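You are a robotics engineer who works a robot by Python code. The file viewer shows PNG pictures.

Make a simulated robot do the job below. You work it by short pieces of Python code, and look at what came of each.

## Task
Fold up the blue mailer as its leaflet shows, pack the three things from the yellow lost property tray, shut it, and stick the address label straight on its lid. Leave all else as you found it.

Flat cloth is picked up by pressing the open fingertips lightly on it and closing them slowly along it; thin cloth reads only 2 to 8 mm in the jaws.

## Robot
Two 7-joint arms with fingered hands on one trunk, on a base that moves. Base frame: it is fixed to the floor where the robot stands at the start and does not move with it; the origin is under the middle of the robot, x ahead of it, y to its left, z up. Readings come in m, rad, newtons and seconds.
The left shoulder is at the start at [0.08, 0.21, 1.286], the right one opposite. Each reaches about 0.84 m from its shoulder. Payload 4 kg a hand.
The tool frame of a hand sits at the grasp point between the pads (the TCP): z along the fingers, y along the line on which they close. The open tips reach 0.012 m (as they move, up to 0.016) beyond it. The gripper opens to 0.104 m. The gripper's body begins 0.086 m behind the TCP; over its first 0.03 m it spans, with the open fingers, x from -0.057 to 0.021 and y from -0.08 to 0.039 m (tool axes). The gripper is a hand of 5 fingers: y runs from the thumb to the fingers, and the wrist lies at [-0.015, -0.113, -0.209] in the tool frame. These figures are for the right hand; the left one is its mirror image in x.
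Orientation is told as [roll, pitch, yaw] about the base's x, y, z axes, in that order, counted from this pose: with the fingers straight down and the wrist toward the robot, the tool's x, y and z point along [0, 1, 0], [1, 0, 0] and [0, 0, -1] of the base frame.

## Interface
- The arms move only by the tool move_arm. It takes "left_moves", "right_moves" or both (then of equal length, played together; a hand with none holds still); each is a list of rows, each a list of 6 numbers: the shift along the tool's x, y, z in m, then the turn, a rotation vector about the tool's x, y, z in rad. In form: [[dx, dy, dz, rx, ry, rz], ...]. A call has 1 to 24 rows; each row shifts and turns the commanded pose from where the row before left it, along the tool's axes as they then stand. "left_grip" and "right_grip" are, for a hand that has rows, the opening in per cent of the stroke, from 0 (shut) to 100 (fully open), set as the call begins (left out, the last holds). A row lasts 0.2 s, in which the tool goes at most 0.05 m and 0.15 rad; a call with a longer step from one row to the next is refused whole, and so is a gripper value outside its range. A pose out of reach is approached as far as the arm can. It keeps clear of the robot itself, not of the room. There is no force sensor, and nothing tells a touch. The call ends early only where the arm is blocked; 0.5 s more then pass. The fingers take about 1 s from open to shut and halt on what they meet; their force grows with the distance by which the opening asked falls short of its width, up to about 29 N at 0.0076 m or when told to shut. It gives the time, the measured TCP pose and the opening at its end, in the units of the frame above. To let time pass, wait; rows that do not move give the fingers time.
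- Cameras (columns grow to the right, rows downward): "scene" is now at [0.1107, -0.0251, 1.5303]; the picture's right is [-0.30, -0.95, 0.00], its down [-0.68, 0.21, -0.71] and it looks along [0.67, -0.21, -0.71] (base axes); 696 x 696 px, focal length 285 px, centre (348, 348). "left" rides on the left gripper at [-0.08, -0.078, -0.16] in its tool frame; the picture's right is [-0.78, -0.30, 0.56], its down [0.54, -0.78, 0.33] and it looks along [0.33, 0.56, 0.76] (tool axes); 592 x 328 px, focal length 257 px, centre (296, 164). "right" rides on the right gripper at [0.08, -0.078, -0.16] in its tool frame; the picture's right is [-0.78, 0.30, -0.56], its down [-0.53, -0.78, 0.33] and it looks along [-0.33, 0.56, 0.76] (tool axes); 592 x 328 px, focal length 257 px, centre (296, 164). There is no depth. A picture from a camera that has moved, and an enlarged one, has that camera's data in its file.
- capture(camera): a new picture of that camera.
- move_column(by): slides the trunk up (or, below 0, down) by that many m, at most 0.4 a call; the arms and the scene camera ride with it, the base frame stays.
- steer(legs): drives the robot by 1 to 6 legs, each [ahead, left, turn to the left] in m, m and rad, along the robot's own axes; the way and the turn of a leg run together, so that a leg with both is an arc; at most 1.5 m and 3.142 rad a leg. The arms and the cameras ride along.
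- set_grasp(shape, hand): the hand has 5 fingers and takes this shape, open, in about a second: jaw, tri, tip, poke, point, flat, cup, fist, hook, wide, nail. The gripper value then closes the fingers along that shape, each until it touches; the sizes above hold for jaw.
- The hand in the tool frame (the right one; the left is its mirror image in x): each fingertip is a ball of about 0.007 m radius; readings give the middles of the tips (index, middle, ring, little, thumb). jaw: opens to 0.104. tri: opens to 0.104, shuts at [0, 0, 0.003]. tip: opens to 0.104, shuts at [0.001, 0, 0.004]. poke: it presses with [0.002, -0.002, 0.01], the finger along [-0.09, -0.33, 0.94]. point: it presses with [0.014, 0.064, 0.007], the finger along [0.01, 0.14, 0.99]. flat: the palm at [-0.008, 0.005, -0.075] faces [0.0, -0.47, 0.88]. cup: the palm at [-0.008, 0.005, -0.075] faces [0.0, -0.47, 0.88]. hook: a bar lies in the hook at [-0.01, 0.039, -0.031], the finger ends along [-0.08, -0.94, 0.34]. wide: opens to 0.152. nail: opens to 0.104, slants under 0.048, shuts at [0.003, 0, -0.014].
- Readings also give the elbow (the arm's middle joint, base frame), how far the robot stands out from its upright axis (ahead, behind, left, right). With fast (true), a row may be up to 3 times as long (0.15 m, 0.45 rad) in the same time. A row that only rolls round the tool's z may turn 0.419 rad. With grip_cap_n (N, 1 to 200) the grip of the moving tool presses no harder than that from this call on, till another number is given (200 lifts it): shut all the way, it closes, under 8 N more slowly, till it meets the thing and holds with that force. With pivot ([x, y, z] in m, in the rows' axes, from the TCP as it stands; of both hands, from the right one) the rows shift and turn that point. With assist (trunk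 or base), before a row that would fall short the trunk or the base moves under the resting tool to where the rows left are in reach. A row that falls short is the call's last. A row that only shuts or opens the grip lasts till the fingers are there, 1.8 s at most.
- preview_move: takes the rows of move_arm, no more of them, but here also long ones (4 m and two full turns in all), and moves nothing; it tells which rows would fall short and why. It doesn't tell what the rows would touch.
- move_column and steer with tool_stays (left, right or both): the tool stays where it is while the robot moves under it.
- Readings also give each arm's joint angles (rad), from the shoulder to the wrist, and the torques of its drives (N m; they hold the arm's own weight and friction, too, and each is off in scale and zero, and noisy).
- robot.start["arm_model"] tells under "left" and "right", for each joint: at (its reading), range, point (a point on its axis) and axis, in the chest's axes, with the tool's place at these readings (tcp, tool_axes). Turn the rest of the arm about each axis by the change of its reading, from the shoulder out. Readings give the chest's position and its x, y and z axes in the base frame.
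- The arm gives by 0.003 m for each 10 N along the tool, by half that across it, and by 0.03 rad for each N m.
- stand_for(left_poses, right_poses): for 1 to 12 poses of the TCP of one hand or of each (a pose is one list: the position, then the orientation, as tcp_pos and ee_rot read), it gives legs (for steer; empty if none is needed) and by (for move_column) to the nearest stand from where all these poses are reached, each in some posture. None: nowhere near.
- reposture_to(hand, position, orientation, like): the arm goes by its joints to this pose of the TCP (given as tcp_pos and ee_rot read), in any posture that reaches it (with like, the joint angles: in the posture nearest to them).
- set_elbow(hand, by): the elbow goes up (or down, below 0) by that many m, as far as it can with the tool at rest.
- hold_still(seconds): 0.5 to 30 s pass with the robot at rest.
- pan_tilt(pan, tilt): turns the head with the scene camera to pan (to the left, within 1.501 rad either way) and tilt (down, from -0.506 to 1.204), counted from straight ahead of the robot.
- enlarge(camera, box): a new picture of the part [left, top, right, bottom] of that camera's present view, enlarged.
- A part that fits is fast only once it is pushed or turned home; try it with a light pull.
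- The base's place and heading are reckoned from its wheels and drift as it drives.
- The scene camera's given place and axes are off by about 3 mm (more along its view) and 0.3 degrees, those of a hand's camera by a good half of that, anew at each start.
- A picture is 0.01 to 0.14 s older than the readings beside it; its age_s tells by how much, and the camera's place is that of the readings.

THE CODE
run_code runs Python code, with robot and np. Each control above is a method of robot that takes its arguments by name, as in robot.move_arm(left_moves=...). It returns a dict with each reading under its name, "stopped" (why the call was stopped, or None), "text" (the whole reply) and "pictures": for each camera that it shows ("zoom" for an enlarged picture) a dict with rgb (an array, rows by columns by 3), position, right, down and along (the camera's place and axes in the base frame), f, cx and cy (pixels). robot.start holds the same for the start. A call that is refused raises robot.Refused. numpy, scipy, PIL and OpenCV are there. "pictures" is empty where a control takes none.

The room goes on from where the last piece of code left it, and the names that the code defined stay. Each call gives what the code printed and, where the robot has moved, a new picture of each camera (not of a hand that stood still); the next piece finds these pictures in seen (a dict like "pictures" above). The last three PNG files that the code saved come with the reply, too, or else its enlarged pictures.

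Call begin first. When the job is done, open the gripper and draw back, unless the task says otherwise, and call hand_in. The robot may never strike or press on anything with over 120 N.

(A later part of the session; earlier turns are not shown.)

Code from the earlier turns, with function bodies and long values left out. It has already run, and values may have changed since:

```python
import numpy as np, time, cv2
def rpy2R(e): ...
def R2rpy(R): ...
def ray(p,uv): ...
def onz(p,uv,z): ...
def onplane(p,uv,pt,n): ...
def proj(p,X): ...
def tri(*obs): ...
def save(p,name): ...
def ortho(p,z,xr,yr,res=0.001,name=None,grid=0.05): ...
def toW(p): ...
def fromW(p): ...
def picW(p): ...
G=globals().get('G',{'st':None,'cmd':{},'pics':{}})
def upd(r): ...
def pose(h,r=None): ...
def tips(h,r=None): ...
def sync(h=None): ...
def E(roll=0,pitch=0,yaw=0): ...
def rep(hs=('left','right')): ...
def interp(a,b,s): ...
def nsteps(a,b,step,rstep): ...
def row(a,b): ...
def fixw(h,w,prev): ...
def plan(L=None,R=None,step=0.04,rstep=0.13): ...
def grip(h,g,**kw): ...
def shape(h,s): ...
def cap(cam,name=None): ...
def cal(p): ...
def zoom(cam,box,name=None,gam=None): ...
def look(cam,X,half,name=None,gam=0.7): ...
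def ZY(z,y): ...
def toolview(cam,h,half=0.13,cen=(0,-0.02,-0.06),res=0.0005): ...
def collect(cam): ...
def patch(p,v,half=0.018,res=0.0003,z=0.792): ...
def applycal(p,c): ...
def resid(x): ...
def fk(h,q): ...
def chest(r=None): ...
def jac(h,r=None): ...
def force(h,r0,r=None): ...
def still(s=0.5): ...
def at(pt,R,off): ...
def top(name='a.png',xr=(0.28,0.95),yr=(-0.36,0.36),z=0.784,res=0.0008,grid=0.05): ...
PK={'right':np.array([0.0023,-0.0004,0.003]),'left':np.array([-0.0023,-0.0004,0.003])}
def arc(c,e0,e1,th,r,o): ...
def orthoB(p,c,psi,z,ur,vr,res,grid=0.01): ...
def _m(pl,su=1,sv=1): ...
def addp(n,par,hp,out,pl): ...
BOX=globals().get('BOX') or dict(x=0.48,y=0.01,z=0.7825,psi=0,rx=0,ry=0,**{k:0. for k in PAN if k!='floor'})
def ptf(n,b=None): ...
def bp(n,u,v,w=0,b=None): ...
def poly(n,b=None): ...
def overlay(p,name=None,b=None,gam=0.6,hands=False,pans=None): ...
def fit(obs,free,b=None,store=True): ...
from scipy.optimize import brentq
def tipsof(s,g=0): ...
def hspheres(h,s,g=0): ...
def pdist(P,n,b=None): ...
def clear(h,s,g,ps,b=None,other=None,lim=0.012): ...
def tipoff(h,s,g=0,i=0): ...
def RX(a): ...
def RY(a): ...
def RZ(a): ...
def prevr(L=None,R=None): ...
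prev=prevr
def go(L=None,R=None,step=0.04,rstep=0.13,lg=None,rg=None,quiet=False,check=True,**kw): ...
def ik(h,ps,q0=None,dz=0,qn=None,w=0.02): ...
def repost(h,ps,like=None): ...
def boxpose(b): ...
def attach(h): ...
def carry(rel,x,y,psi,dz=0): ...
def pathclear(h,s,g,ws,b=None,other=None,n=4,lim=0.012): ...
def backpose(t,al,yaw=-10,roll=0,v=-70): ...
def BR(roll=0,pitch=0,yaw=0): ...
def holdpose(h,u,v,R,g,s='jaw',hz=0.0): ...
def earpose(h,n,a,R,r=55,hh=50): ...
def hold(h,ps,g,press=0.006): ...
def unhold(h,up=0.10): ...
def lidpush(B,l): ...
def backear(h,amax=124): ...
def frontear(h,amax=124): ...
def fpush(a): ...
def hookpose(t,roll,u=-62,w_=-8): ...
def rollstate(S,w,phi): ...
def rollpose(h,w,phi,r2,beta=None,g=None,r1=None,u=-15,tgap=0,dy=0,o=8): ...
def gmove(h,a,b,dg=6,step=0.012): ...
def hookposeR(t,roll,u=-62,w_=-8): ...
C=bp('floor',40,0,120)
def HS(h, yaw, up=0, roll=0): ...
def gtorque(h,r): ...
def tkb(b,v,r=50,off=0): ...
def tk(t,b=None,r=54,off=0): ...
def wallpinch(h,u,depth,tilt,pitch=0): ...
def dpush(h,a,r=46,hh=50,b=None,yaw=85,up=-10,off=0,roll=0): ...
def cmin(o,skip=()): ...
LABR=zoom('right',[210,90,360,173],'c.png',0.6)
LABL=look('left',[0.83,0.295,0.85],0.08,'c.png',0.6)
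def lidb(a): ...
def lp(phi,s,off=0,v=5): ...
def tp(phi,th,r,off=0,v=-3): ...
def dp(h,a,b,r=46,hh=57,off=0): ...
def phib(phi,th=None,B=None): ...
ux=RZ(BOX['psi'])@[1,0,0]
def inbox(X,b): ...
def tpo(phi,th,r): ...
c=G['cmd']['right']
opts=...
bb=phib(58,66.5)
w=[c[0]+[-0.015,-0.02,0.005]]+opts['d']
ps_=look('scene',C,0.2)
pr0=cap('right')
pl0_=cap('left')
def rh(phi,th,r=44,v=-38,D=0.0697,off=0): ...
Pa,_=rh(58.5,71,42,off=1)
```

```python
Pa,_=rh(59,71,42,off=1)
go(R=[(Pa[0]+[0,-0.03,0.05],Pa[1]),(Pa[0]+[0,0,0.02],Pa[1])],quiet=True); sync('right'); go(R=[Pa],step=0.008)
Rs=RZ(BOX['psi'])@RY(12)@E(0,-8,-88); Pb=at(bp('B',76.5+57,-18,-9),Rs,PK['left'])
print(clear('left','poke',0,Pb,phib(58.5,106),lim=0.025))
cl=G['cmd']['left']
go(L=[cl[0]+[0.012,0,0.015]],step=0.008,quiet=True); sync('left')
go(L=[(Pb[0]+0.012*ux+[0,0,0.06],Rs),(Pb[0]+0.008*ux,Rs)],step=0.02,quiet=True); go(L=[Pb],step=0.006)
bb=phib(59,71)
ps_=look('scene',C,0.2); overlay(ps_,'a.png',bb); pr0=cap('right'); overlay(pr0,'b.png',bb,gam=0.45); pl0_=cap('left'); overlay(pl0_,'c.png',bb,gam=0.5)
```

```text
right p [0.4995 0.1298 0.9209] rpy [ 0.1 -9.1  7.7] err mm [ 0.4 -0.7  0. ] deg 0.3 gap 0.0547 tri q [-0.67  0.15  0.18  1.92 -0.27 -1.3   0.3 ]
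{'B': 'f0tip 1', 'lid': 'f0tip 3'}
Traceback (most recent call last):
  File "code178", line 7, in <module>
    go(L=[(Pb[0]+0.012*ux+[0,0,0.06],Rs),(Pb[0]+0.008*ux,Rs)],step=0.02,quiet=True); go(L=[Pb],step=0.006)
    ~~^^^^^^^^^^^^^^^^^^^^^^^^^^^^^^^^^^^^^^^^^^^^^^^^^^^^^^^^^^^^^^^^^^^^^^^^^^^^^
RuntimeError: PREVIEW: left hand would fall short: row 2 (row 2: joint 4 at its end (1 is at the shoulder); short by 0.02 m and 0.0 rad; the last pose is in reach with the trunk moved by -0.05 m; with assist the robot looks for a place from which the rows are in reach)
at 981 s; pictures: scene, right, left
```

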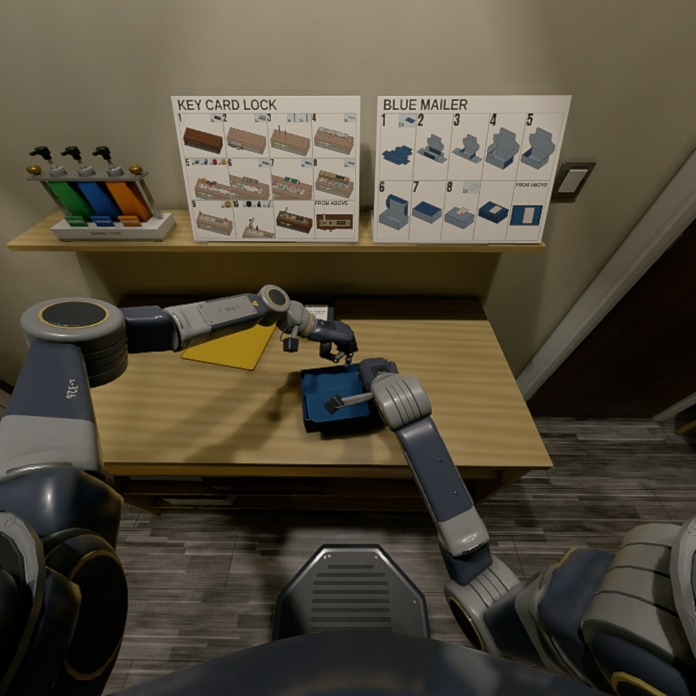

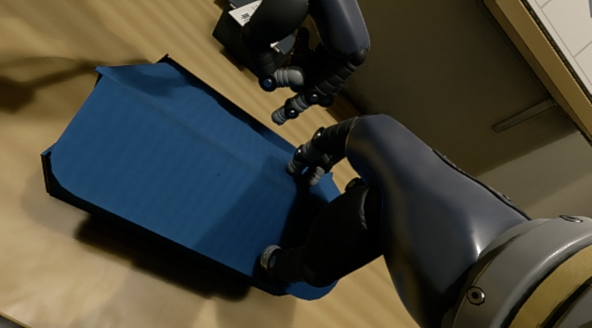

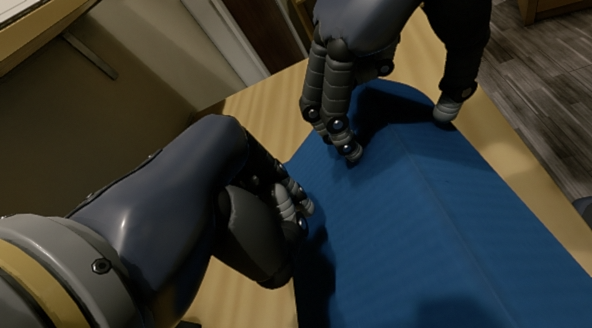

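```python
r=upd(robot.move_column(by=-0.07,tool_stays='both')); print(r['stopped']); rep()
go(L=[(Pb[0]+0.012*ux+[0,0,0.06],Rs),(Pb[0]+0.007*ux,Rs)],step=0.02,quiet=True); go(L=[Pb],step=0.006)
bb=phib(59,71)
ps_=look('scene',C,0.2); overlay(ps_,'a.png',bb); pr0=cap('right'); overlay(pr0,'b.png',bb,gam=0.45); pl0_=cap('left'); overlay(pl0_,'c.png',bb,gam=0.5)
print(prev(R=[rh(58.5,88,43)[0],rh(58.5,106)[0],rh(69,104,40)[0]]))
```

```text
None
left p [0.5803 0.1798 0.92  ] rpy [-10.  -11.5 -77.1] err mm [-1.   0.8  0.7] deg 0.0 gap 0.0 poke q [ 0.44  1.61 -1.96  1.11 -0.44  0.84  1.99]
right p [0.5    0.13   0.9217] rpy [ 0.1 -9.2  7.7] err mm [ 0.9 -0.5  0.8] deg 0.2 gap 0.0567 tri q [-0.67  0.32  0.2   2.02 -0.29 -1.54  0.2 ]
left p [0.6383 0.1684 0.841 ] rpy [-12.1  -7.5 -78.6] err mm [-0.7 -1.  -0.6] deg 0.2 gap 0.0 poke q [ 0.11  1.38 -1.95  0.45 -0.45  1.12  1.83]
every row is in reach
at 986 s; pictures: scene, left, a.png, b.png, c.png
```

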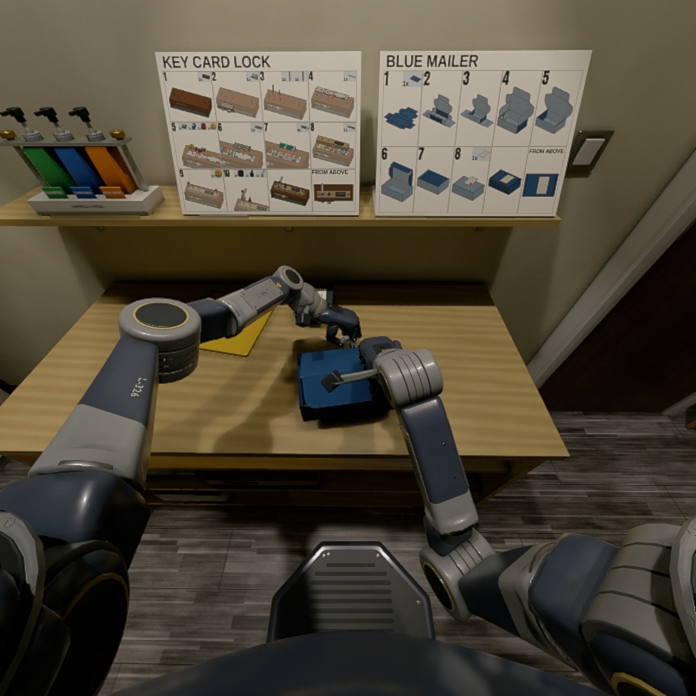

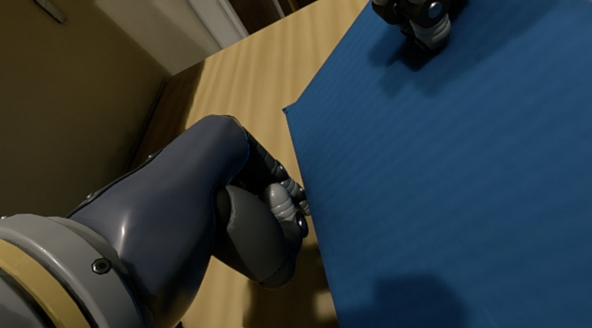

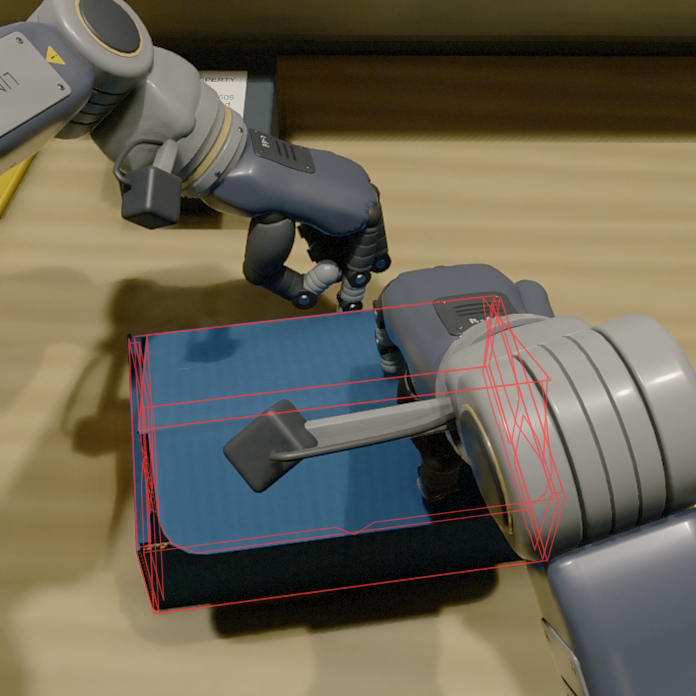

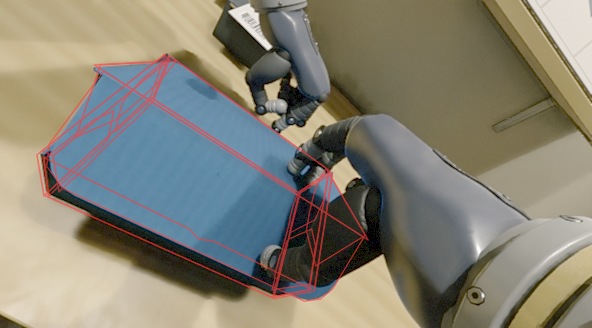

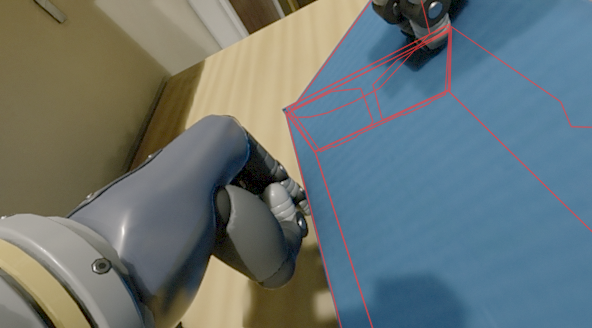

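```python
r1=G['st']
go(R=[rh(58,80,43)[0],rh(57.5,90,44)[0],rh(57,100,45)[0],rh(57,109,45)[0]],step=0.004)
print(force('left',r1).round(1),force('right',r1).round(1),G['st']['right_fingertips'],G['st']['left_fingertips'][0])
bb=phib(57,105)
ps_=look('scene',C,0.2); overlay(ps_,'a.png',bb); pr0=cap('right'); overlay(pr0,'b.png',bb,gam=0.45); pz=zoom('right',[20,40,340,217]); overlay(pz,'c.png',bb,gam=0.45)
```

```text
right p [0.5189 0.1326 0.9065] rpy [ -0.2 -17.2   7.6] err mm [-0.4 -0.6 -1.6] deg 0.3 gap 0.0585 tri q [-0.68  0.21  0.19  1.99 -0.32 -1.28  0.27]
[-1.8  1.8  0.9] [ 3.9 -0.5 -0.5] [[0.0086, 0.0365, 0.0038], [-0.0078, 0.0356, 0.0032], [-0.0248, -0.0071, -0.055], [-0.0369, -0.008, -0.0615], [0.0003, -0.038, 0.0028]] [-0.0029, -0.0063, 0.0001]
at 989 s; pictures: scene, right, a.png, b.png, c.png
```

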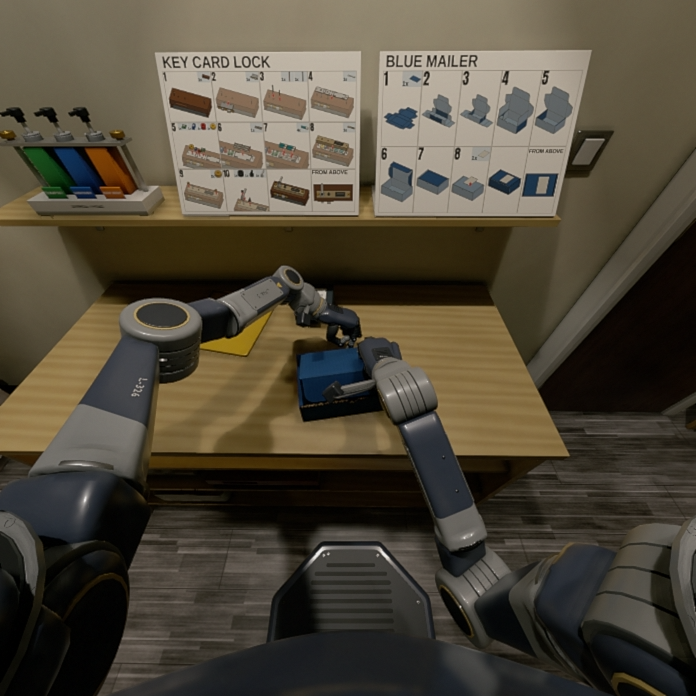

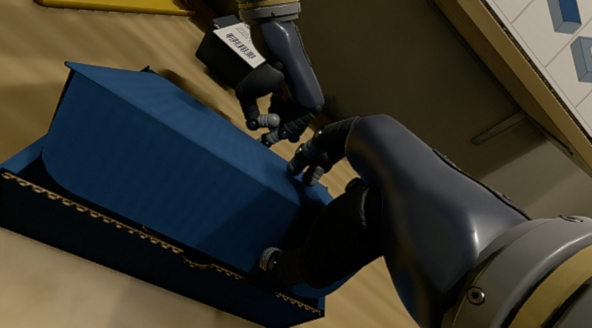

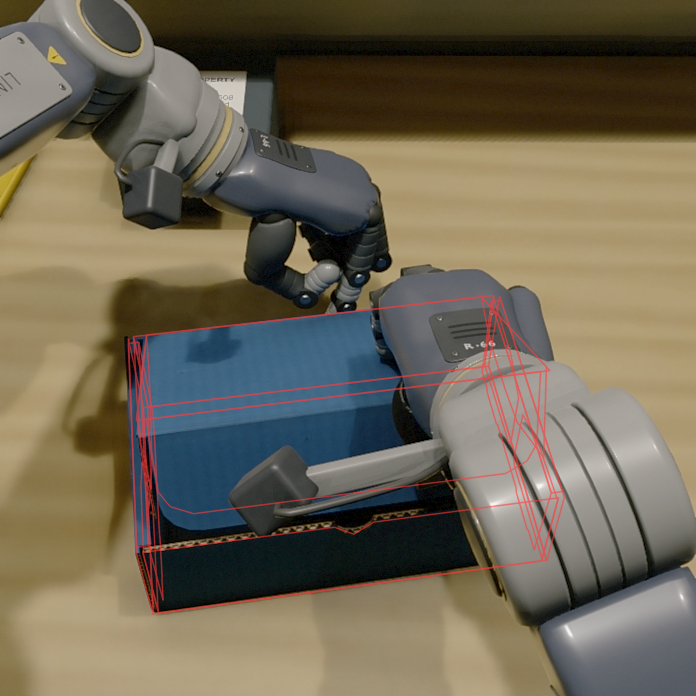

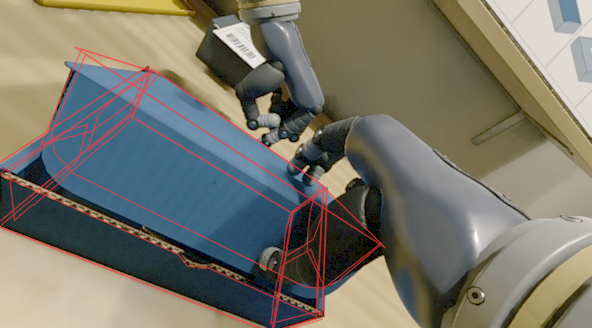

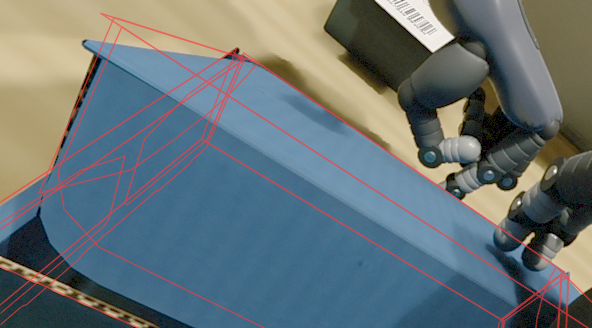

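```python
obs=[(ps_,'SL',-77,194,(135,548)),(ps_,'floor',-77,120.5,(154,612)),(ps_,'lid',298.5,109,(136,434)),(ps_,'tuck',365,87,(190,529)),(ps_,'F',-149.5,117.3,(143,550)),(ps_,'F',-139,0,(352,532)),(ps_,'SL',77,194,(127,337)),
(pz,'lid',298.5,109,(85,45)),(pz,'tuck',365,87,(92,280)),(pz,'tuck',347,104,(42,212)),(pr0,'F',-149.5,117.3,(3,173)),(pr0,'F',-149.5,-117.3,(320,312)),(pr0,'F',-139,0,(196,266)),(pz,'lid',149,109,(236,56))]
b6=fit(obs,['x','y','psi','lid','tuck','F','B'],b=bb,store=False)
overlay(ps_,'a.png',b6); overlay(pr0,'b.png',b6,gam=0.45); overlay(pz,'c.png',b6,gam=0.45)
print('phi',b6['B']+b6['lid']-90,'tip',inbox(bp('tuck',365,0,0,b6),b6),'Ftop',inbox(bp('F',-149.5,0,0,b6),b6))
for i,n in((0,'lid'),(4,'tuck')):
    R_,t_=ptf(n,b6); print(n,((tips('right')[i]-t_)@R_*1000).round(1))
for d in(2,4,8): 
    b=dict(b6,lid=b6['lid']+d); print(d,inbox(bp('tuck',365,0,0,b),b))
```

```text
{'x': 0.5526, 'y': 0.1771, 'psi': 9.3, 'lid': 55.8, 'tuck': 103.0, 'F': 88.0, 'B': 93.5} res mm [2.4 0.9 2.8 4.2 1.9 2.6 2.6 2.2 3.3 3.7 2.8 2.1 4.7 7.3]
phi 59.302172999849745 tip [-76.6   0.   85.3] Ftop [-79.   0.  73.]
lid [244.7 -30.9 -11.6]
tuck [341.2 -37.2  -6.8]
2 [-77.   -0.   80.1]
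4 [-77.2   0.   74.9]
8 [-77.   -0.   64.5]
at 989 s; pictures: a.png, b.png, c.png
```

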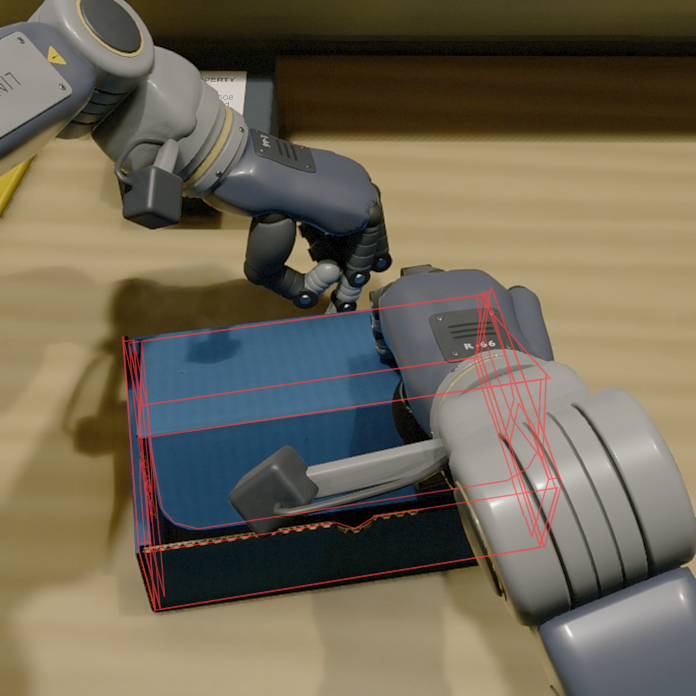

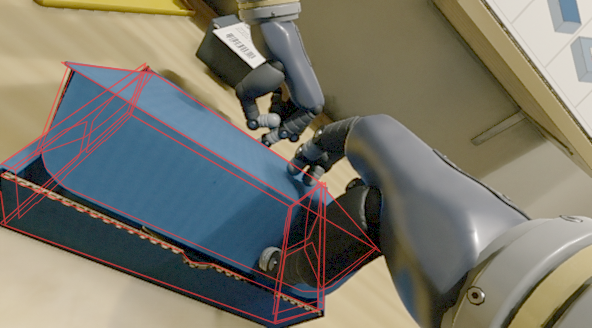

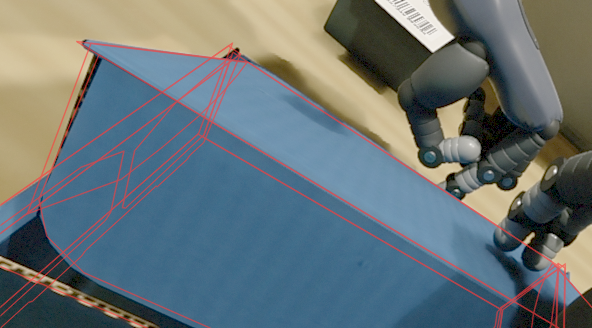

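```python
go(R=[rh(57.5,112.5,45)[0],rh(60.5,112.5,45)[0]],step=0.003)
print(force('left',r1).round(1),force('right',r1).round(1))
ps_=look('scene',bp('F',-149.5,50,0),0.08,'a.png',0.45); pr0=cap('right'); pz=zoom('right',[0,120,340,308],'b.png',0.45)
```

```text
right p [0.5178 0.1323 0.8993] rpy [  0.1 -19.8   7.4] err mm [-1.2 -0.8 -0.6] deg 0.7 gap 0.0571 tri q [-0.69  0.15  0.18  1.99 -0.35 -1.19  0.32]
[-1.9  1.5  1.2] [ 4.5 -0.6 -0.5]
at 990 s; pictures: scene, right, a.png, b.png
```

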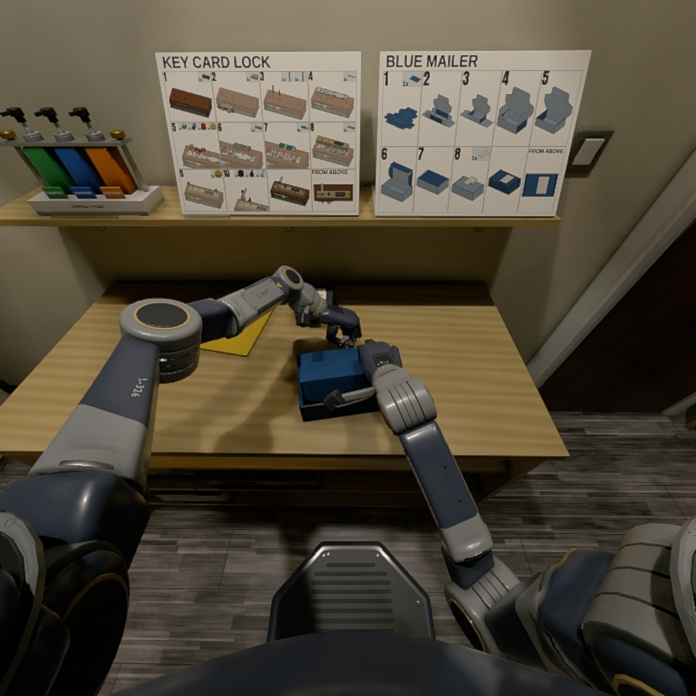

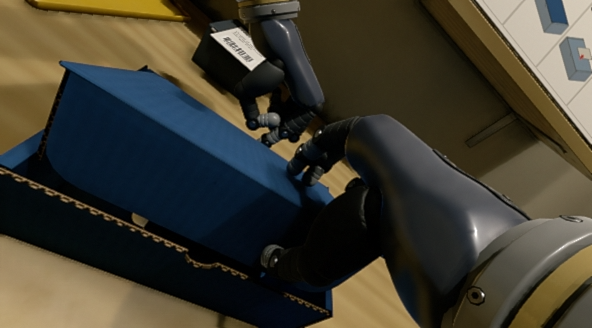

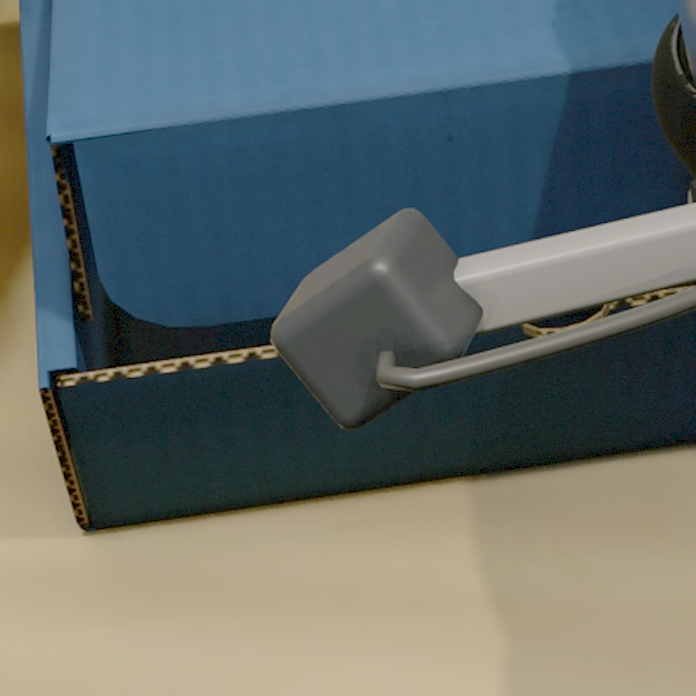

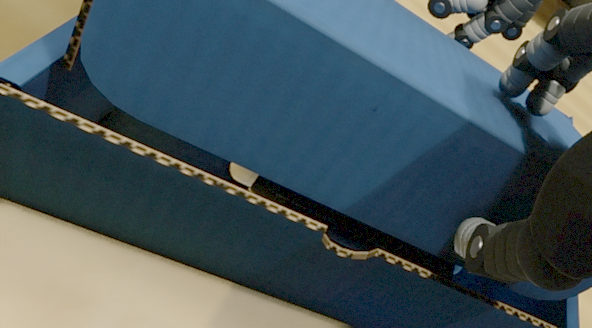

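```python
go(R=[rh(63.5,112,44)[0],rh(66,110,42)[0],rh(68.5,107,38)[0]],step=0.003)
print(force('left',r1).round(1),force('right',r1).round(1),inbox(tips('right')[4],BOX),inbox(tips('right')[0],BOX))
ps_=look('scene',bp('F',-149.5,50,0),0.10,'a.png',0.45); pz=zoom('right',[0,100,380,310],'b.png',0.45)
```

```text
right p [0.5119 0.131  0.8881] rpy [  0.1 -21.1   7.6] err mm [-0.4 -1.3  0.1] deg 0.2 gap 0.0575 tri q [-0.7   0.08  0.17  2.   -0.37 -1.12  0.36]
[-1.3  1.3  0.9] [-0.6 -1.3 -0.9] [-73.3 -39.3  89.6] [ -5.3 -30.6 115.2]
at 992 s; pictures: scene, right, a.png, b.png
```

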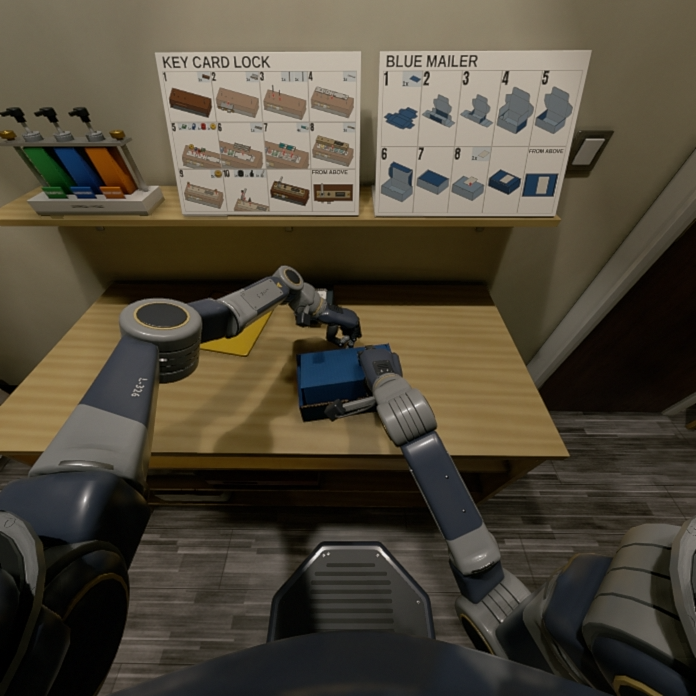

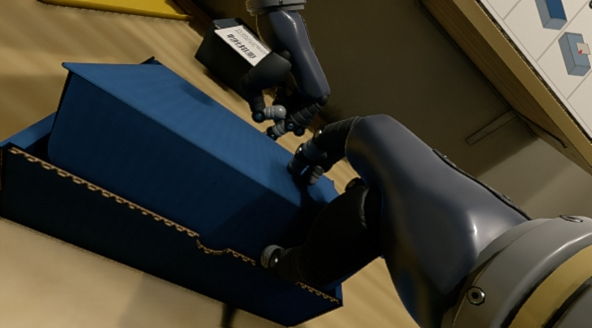

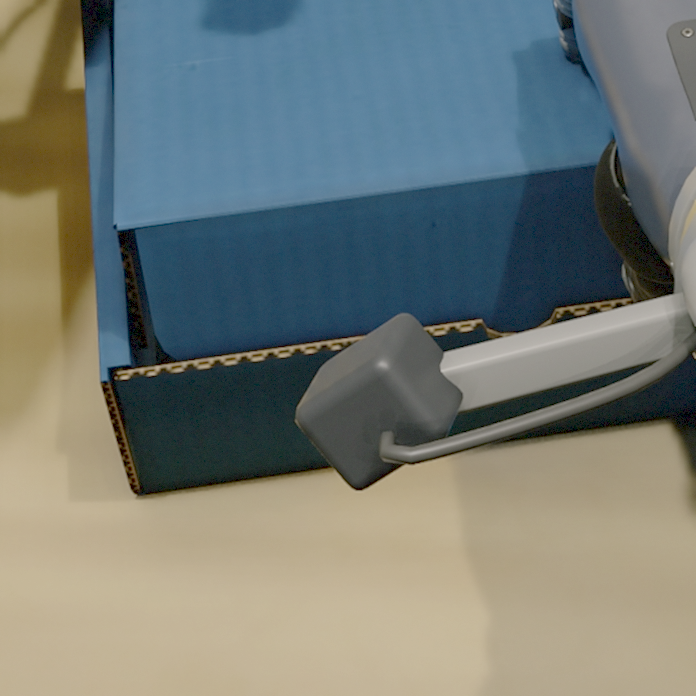

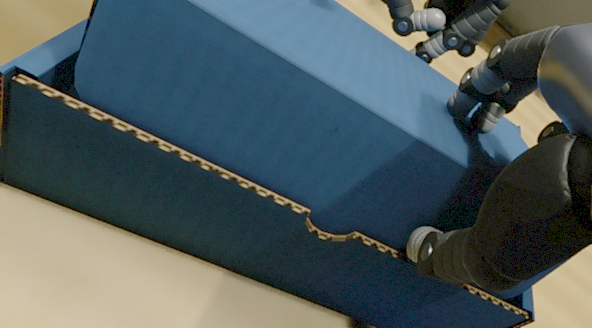

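```python
Rc=G['cmd']['right'][1]; FO=np.array([0,0.0352,0.0035])
def fl(phi,s,v=-38,R=None,w=-8.5): return at(bp('lid',149+s,v,w,phib(phi)),Rc if R is None else R,FO)
go(R=[fl(68.5,104),fl(69,112),fl(70,122)],step=0.004,quiet=True); print(force('left',r1).round(1),force('right',r1).round(1),inbox(tips('right')[4],BOX))
go(R=[fl(75,123),fl(80,124)],step=0.004)
print(force('left',r1).round(1),force('right',r1).round(1),inbox(tips('right')[4],BOX),inbox(tips('right')[0],BOX))
ps_=look('scene',bp('F',-149.5,30,0),0.13,'a.png',0.45)
```

```text
[1.2 1.  0.9] [-5.3 -2.1 -0.5] [-99.2 -39.2  96.7]
right p [0.4778 0.1259 0.8746] rpy [  0.1 -21.    7.5] err mm [ 0.7 -1.7 -0.8] deg 0.3 gap 0.057 tri q [-0.73 -0.06  0.13  2.07 -0.42 -1.09  0.46]
[1.1 0.8 0.4] [-4.5 -2.1 -0.1] [-107.9  -39.8   76.2] [-40.7 -30.  101.4]
at 996 s; pictures: scene, right, a.png
```

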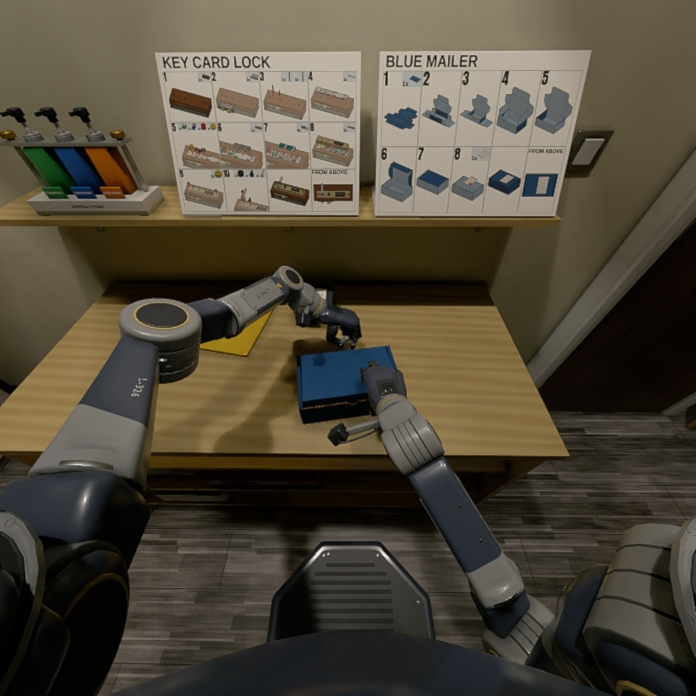

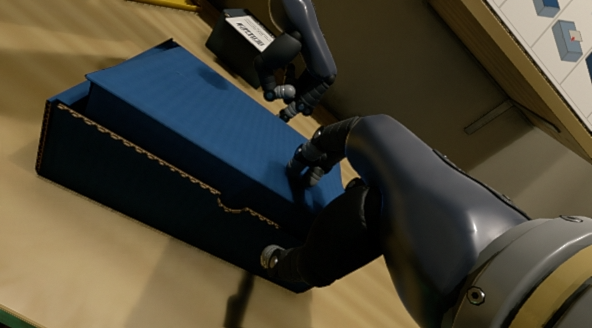

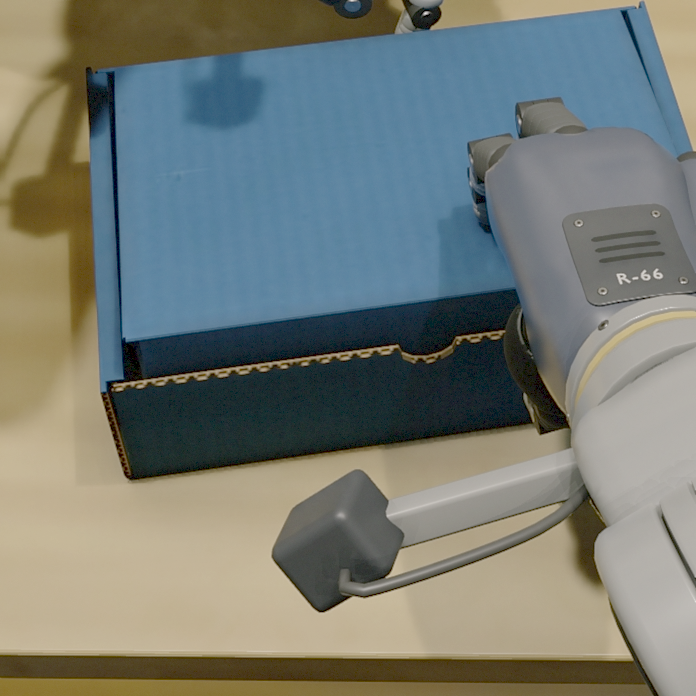

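```python
cl=G['cmd']['left']
go(L=[cl[0]+0.006*ux+[0,0,0.003],cl[0]+0.008*ux+[0,0,0.06],(np.array([0.60,0.33,0.96]),Rs)],step=0.02,quiet=True)
r2=G['st']
for ph in(84,87,89,90.5):
    go(R=[fl(ph,126)],step=0.004,quiet=True); print(ph,force('right',r2).round(1),inbox(tips('right')[0],BOX),inbox(tips('right')[1],BOX))
ps_=look('scene',bp('floor',-20,20,73),0.14,'a.png',0.45); pz=zoom('right',[0,0,400,222],'b.png',0.45)
```

```text
84 [-3.3 -0.9 -1.5] [-44.2 -29.3  93.5] [-42.6 -48.2  94.1]
87 [-2.6 -0.9 -1.7] [-47.5 -29.2  85.5] [-47.5 -47.1  84.9]
89 [-2.5 -0.7 -1.2] [-47.7 -29.6  82.8] [-48.  -46.7  82.5]
90.5 [-0.3 -1.2 -1.4] [-46.7 -30.5  78.7] [-46.9 -49.2  78.6]
at 1003 s; pictures: scene, right, left, a.png, b.png
```

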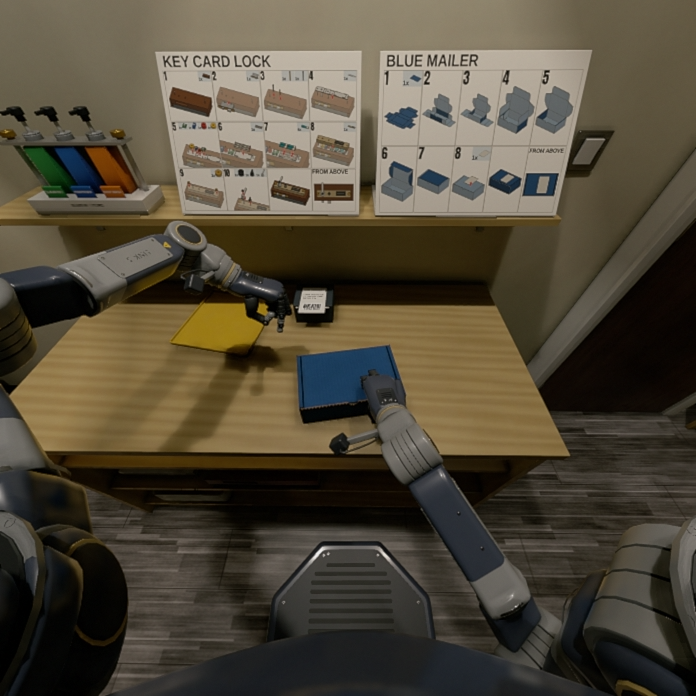

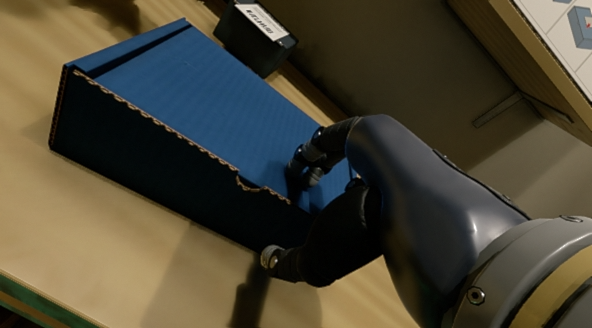

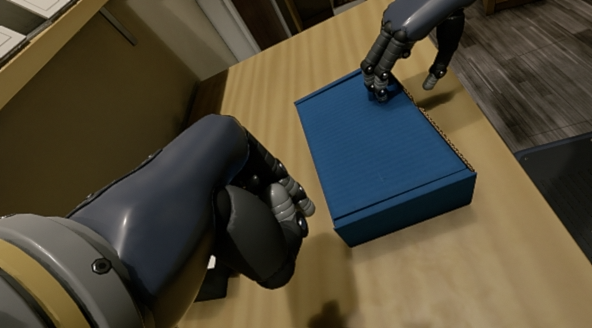

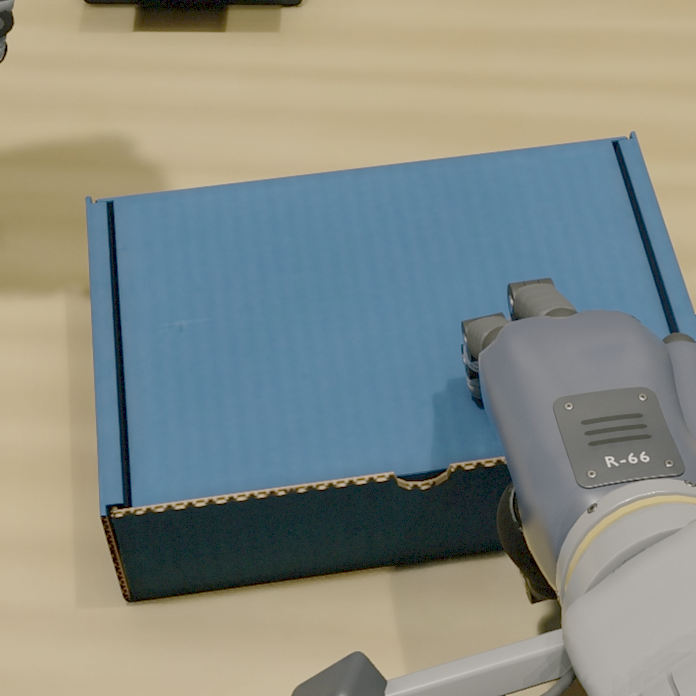

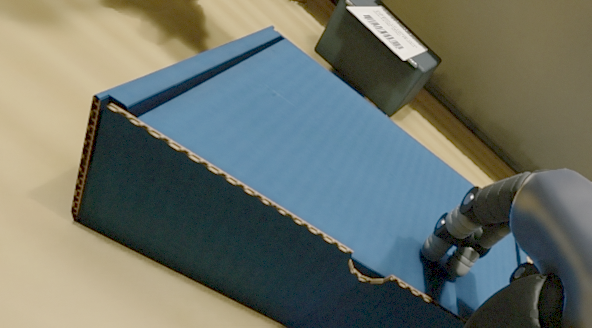

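```python
c=G['cmd']['right']
go(R=[c[0]+[0,0,0.006],c[0]+[0,0,0.02]],step=0.003,quiet=True)
go(R=[c[0]+[0,0,0.06],(np.array([0.46,-0.02,0.95]),BR(0,-30,20))])
still(3)
C2=bp('floor',0,0,60)
ps_=look('scene',C2,0.16,'a.png',0.5); pr_=look('right',C2,0.11,'b.png',0.45); pl_=look('left',C2,0.11,'c.png',0.45)
```

```text
right p [ 0.4613 -0.0223  0.9489] rpy [  0.1 -29.7  27.4] err mm [ 1.3 -2.3 -1.1] deg 0.3 gap 0.0571 tri q [-0.24 -0.04  0.71  2.24  0.89 -1.37 -0.72]
at 1010 s; pictures: scene, right, a.png, b.png, c.png
```

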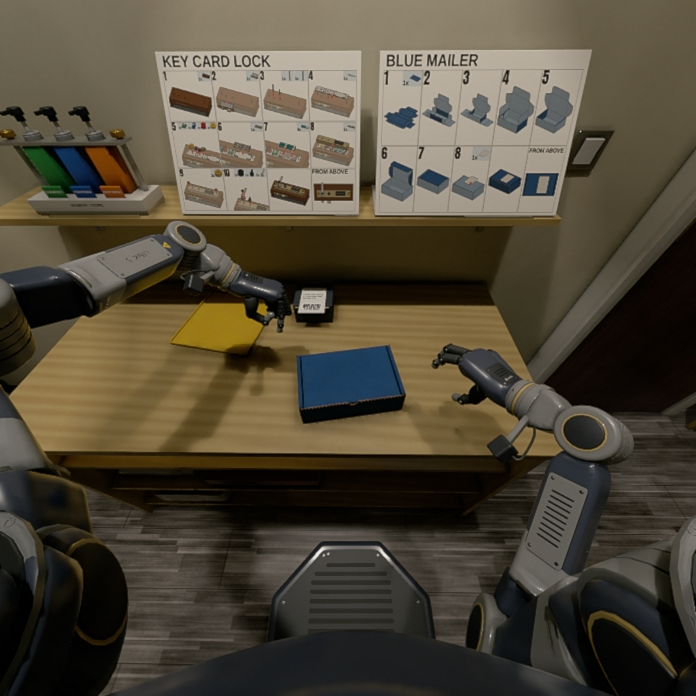

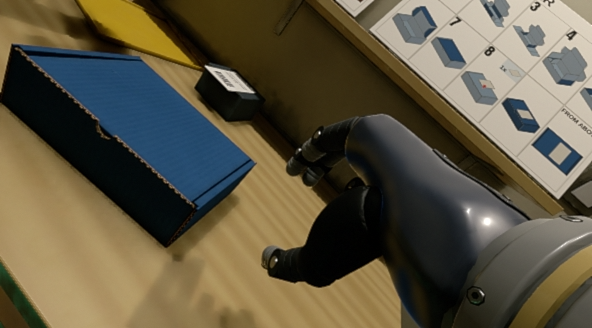

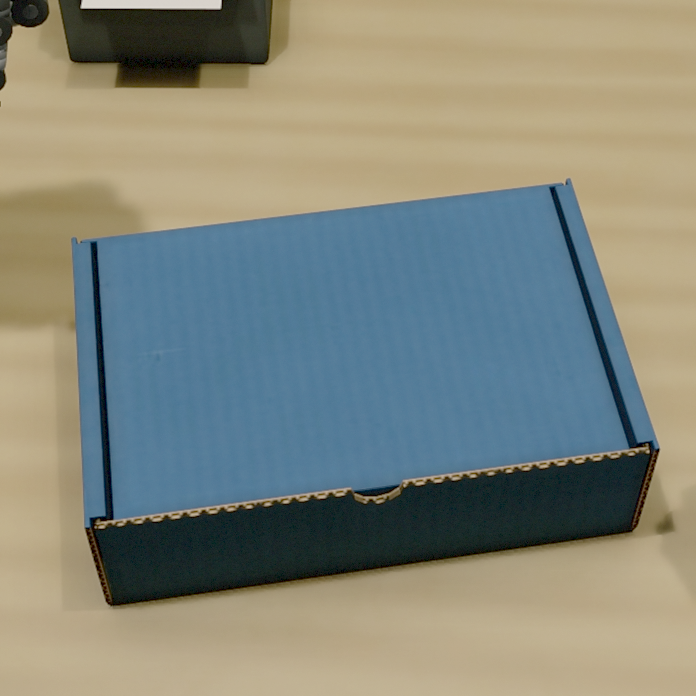

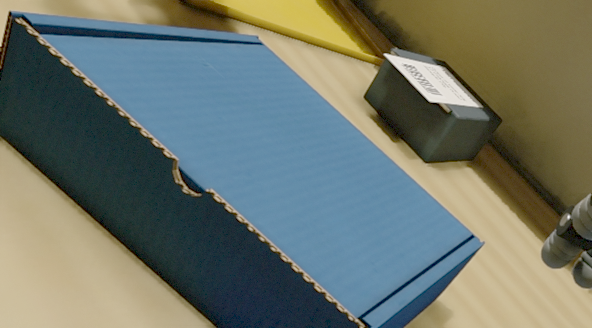

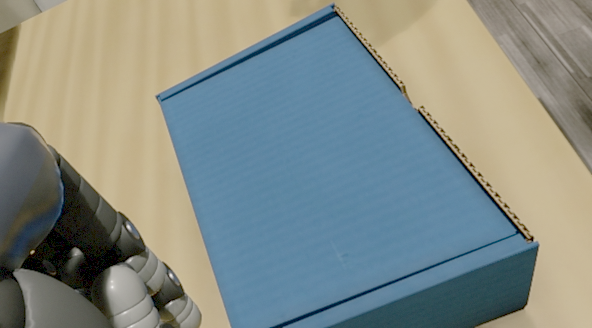

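```python
cR={'fl':(128,291),'fr':(211,274),'br':(316,85),'bl':(229,122)}; cL={'fl':(283,227),'fr':(411,288),'bl':(255,76),'br':(366,147)}
LB={}
for k in cR: X,e=tri((LABR,cR[k]),(LABL,cL[k])); LB[k]=X; print(k,X,e)
print('width',np.linalg.norm(LB['fl']-LB['fr']),np.linalg.norm(LB['bl']-LB['br']),'len',np.linalg.norm(LB['fl']-LB['bl']),np.linalg.norm(LB['fr']-LB['br']))
d=LB['bl']+LB['br']-LB['fl']-LB['fr']; print('yaw',np.degrees(np.arctan2(d[1],d[0])),'slope',np.degrees(np.arctan2(d[2],np.hypot(d[0],d[1]))))
print('bar ends',tri((LABR,(257,214)),(LABL,(416,263))), onz(LABL,(250,170),LB['fl'][2]-0.001))
obs=[(ps_,'SL',-77,194,(87,526)),(ps_,'SR',-77,-194,(656,447)),(ps_,'SL',77,194,(74,238)),(ps_,'SR',77,-194,(568,180)),(ps_,'floor',-77,120.5,(109,603)),(ps_,'floor',-77,-120.5,(635,530)),(ps_,'F',-149.5,117.3,(97,524)),(ps_,'F',-149.5,-117.3,(648,450)),
(pl_,'SL',-77,194,(537,242)),(pl_,'SR',-77,-194,(333,4)),(pl_,'SR',77,-194,(157,96)),(pr_,'SR',77,-194,(483,242)),(pr_,'SL',-77,194,(11,12)),(pr_,'SL',77,194,(258,36))]
fit(obs,['x','y','psi','F'],b=dict(BOX,B=90,lid=91,tuck=88,dL=89,dR=89))
overlay(ps_,'a.png'); pS=look('scene',(LB['fl']+LB['br'])/2,0.08,'b.png',0.6)
for k in LB: print(k,proj(pS,LB[k]).round())
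```

```text
fl [0.767  0.3178 0.8541] [0.0001, 0.0001]
fr [0.7657 0.2412 0.8538] [0.001, 0.001]
br [0.8787 0.2386 0.8546] [0.0004, 0.0004]
bl [0.8803 0.3157 0.8553] [0.0005, 0.0005]
width 0.07659819028215341 0.07712331882227146 len 0.11335932188192373 0.11304218120847905
yaw -1.180514360259378 slope 0.5099672175692833
bar ends (array([0.7938, 0.226 , 0.8533]), [0.0011, 0.0011]) [0.7983 0.3292 0.8531]
{'x': 0.5442, 'y': 0.1749, 'psi': 7.9, 'F': 89.3} res mm [1.2 0.3 0.9 0.4 1.1 1.1 0.2 0.7 0.2 1.6 0.3 2.2 1.8 1.5]
fl [155. 519.]
fr [504. 520.]
br [534. 196.]
bl [210. 193.]
at 1010 s; pictures: a.png, b.png
```

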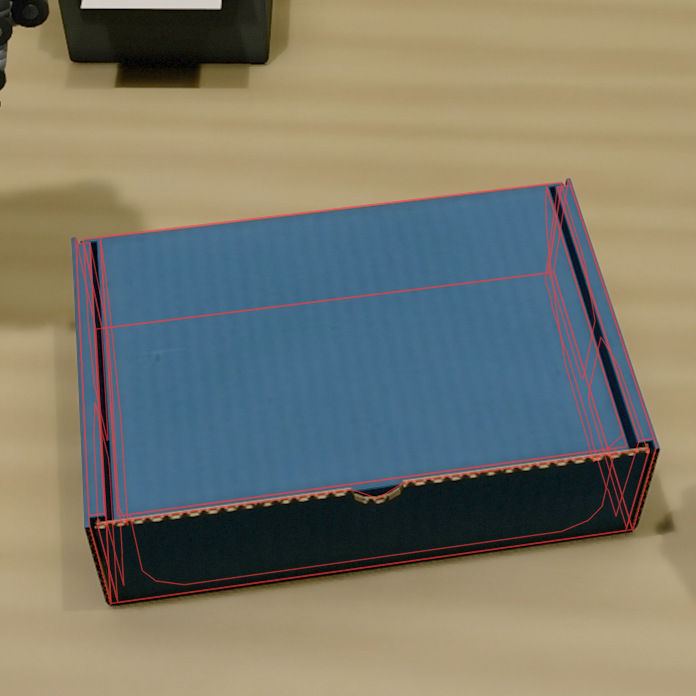

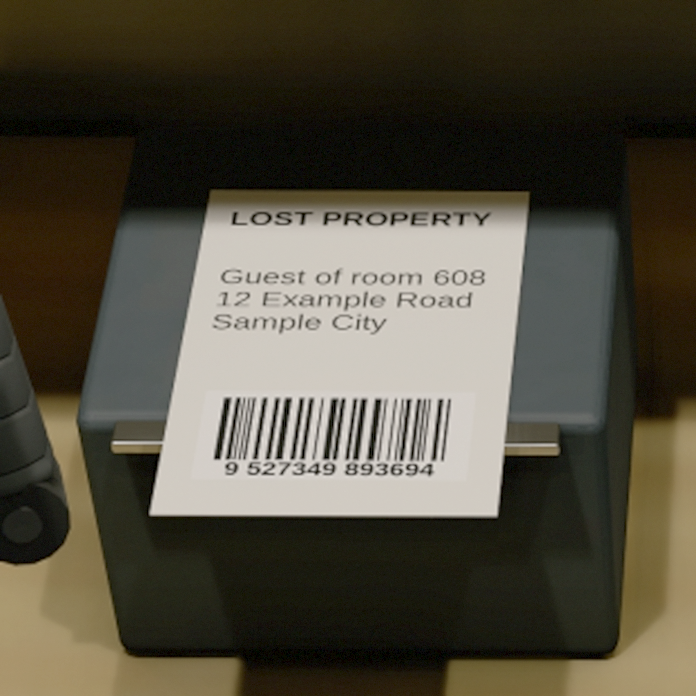

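```python
print('bar',onz(pS,(135,446),0.8535),onz(pS,(535,447),0.8535),'body',onz(pS,(95,420),0.853),'label',[onz(pS,uv,0.854) for uv in((149,516),(498,517),(529,192),(211,190))])
LC=(LB['fl']+LB['fr'])/2; LYAW=-1.2; ld=RZ(LYAW)@[1,0,0]
def PU(yaw,down=0):
    z=RZ(yaw)@RY(down)@[1,0,0]; return ZY(z,[0,0,-1])
TO=np.array([0,0,0.0035])
for yaw,down in((0,0),(-15,0),(-25,0),(0,6),(-15,6)):
    Rg=PU(LYAW+yaw,down); Pg=at(LC+0.010*ld,Rg,TO)
    sol=[ik('left',Pg,q0=np.array(q0),qn=q0) for q0 in([0.2,0.8,-0.5,1.2,-1.5,1.0,0.5],[0.2,0.8,-0.5,1.2,1.5,-1.0,2.5],[0.2,0.5,-0.2,1.2,0,-1.0,2.8])]
    print(yaw,down,clear('left','tri',25,Pg,lim=0.04),[(s[0].round(2),round(s[1],3)) for s in sol])
rep(['left'])
```

```text
bar [0.7919 0.3247 0.8535] [0.79   0.2353 0.8535] body [0.8015 0.3347 0.853 ] label [array([0.7681, 0.3191, 0.854 ]), array([0.7665, 0.2426, 0.854 ]), array([0.8811, 0.2398, 0.854 ]), array([0.8832, 0.3159, 0.854 ])]
0 0 {'B': 'wrist 20', 'lid': 'wrist 20', 'eBL': 'wrist 33', 'SL': 'wrist 33', 'TL': 'wrist 31', 'IL': 'wrist 31', 'dL': 'wrist 28', 'table': 'f1 19'} [(array([ 0.3 ,  1.17, -1.73,  0.98, -2.81,  0.72,  1.35]), 0.0), (array([-0.7 ,  0.83,  1.03,  0.99, -0.54, -0.6 ,  2.95]), 0.0), (array([-0.7 ,  0.83,  1.03,  0.99, -0.54, -0.6 ,  2.95]), 0.0)]
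-15 0 {'B': 'wrist 23', 'lid': 'wrist 24', 'eBL': 'wrist 25', 'SL': 'wrist 23', 'TL': 'wrist 25', 'IL': 'wrist 25', 'dL': 'wrist 25', 'table': 'f1 19'} [(array([ 0.22,  0.7 , -0.67,  1.02, -2.81,  0.68,  0.11]), 0.0), (array([-0.08,  0.63, -0.08,  1.02,  0.2 , -0.73,  2.95]), 0.0), (array([-0.08,  0.63, -0.08,  1.02,  0.2 , -0.73,  2.95]), 0.0)]
-25 0 {'B': 'wrist 32', 'lid': 'palm 33', 'eBL': 'wrist 34', 'SL': 'wrist 30', 'TL': 'wrist 33', 'IL': 'wrist 35', 'dL': 'palm 35', 'table': 'f1 19'} [(array([ 0.25,  0.72, -0.6 ,  0.98, -2.5 ,  0.7 , -0.33]), 0.0), (array([ 0.23,  0.71, -0.56,  0.98,  0.63, -0.71,  2.79]), 0.0), (array([ 0.07,  0.66, -0.22,  0.98,  0.52, -0.77,  2.65]), 0.0)]
0 6 {'B': 'wrist 35', 'lid': 'wrist 35', 'table': 'f1 24'} [(array([ 0.27,  1.  , -1.29,  0.96, -2.81,  0.85,  0.92]), 0.0), (array([-0.68,  0.9 ,  1.06,  0.97, -0.61, -0.72,  2.95]), 0.0), (array([-0.68,  0.9 ,  1.06,  0.97, -0.62, -0.72,  2.95]), 0.0)]
-15 6 {'B': 'palm 36', 'lid': 'palm 36', 'SL': 'wrist 38', 'TL': 'wrist 39', 'IL': 'wrist 39', 'dL': 'wrist 39', 'table': 'f1 24'} [(array([ 0.19,  0.76, -0.64,  1.  , -2.78,  0.82,  0.09]), 0.0), (array([-0.12,  0.69, -0.  ,  1.  ,  0.14, -0.88,  2.95]), 0.0), (array([-0.12,  0.69, -0.  ,  1.  ,  0.14, -0.88,  2.95]), 0.0)]
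left p [0.5988 0.331  0.9584] rpy [-12.1  -7.5 -78.6] err mm [-1.2  1.  -1.6] deg 0.2 gap 0.0 poke q [ 0.62  1.68 -1.94  0.91 -0.42  1.26  1.85]
at 1010 s; pictures: none, as the robot has not moved
```

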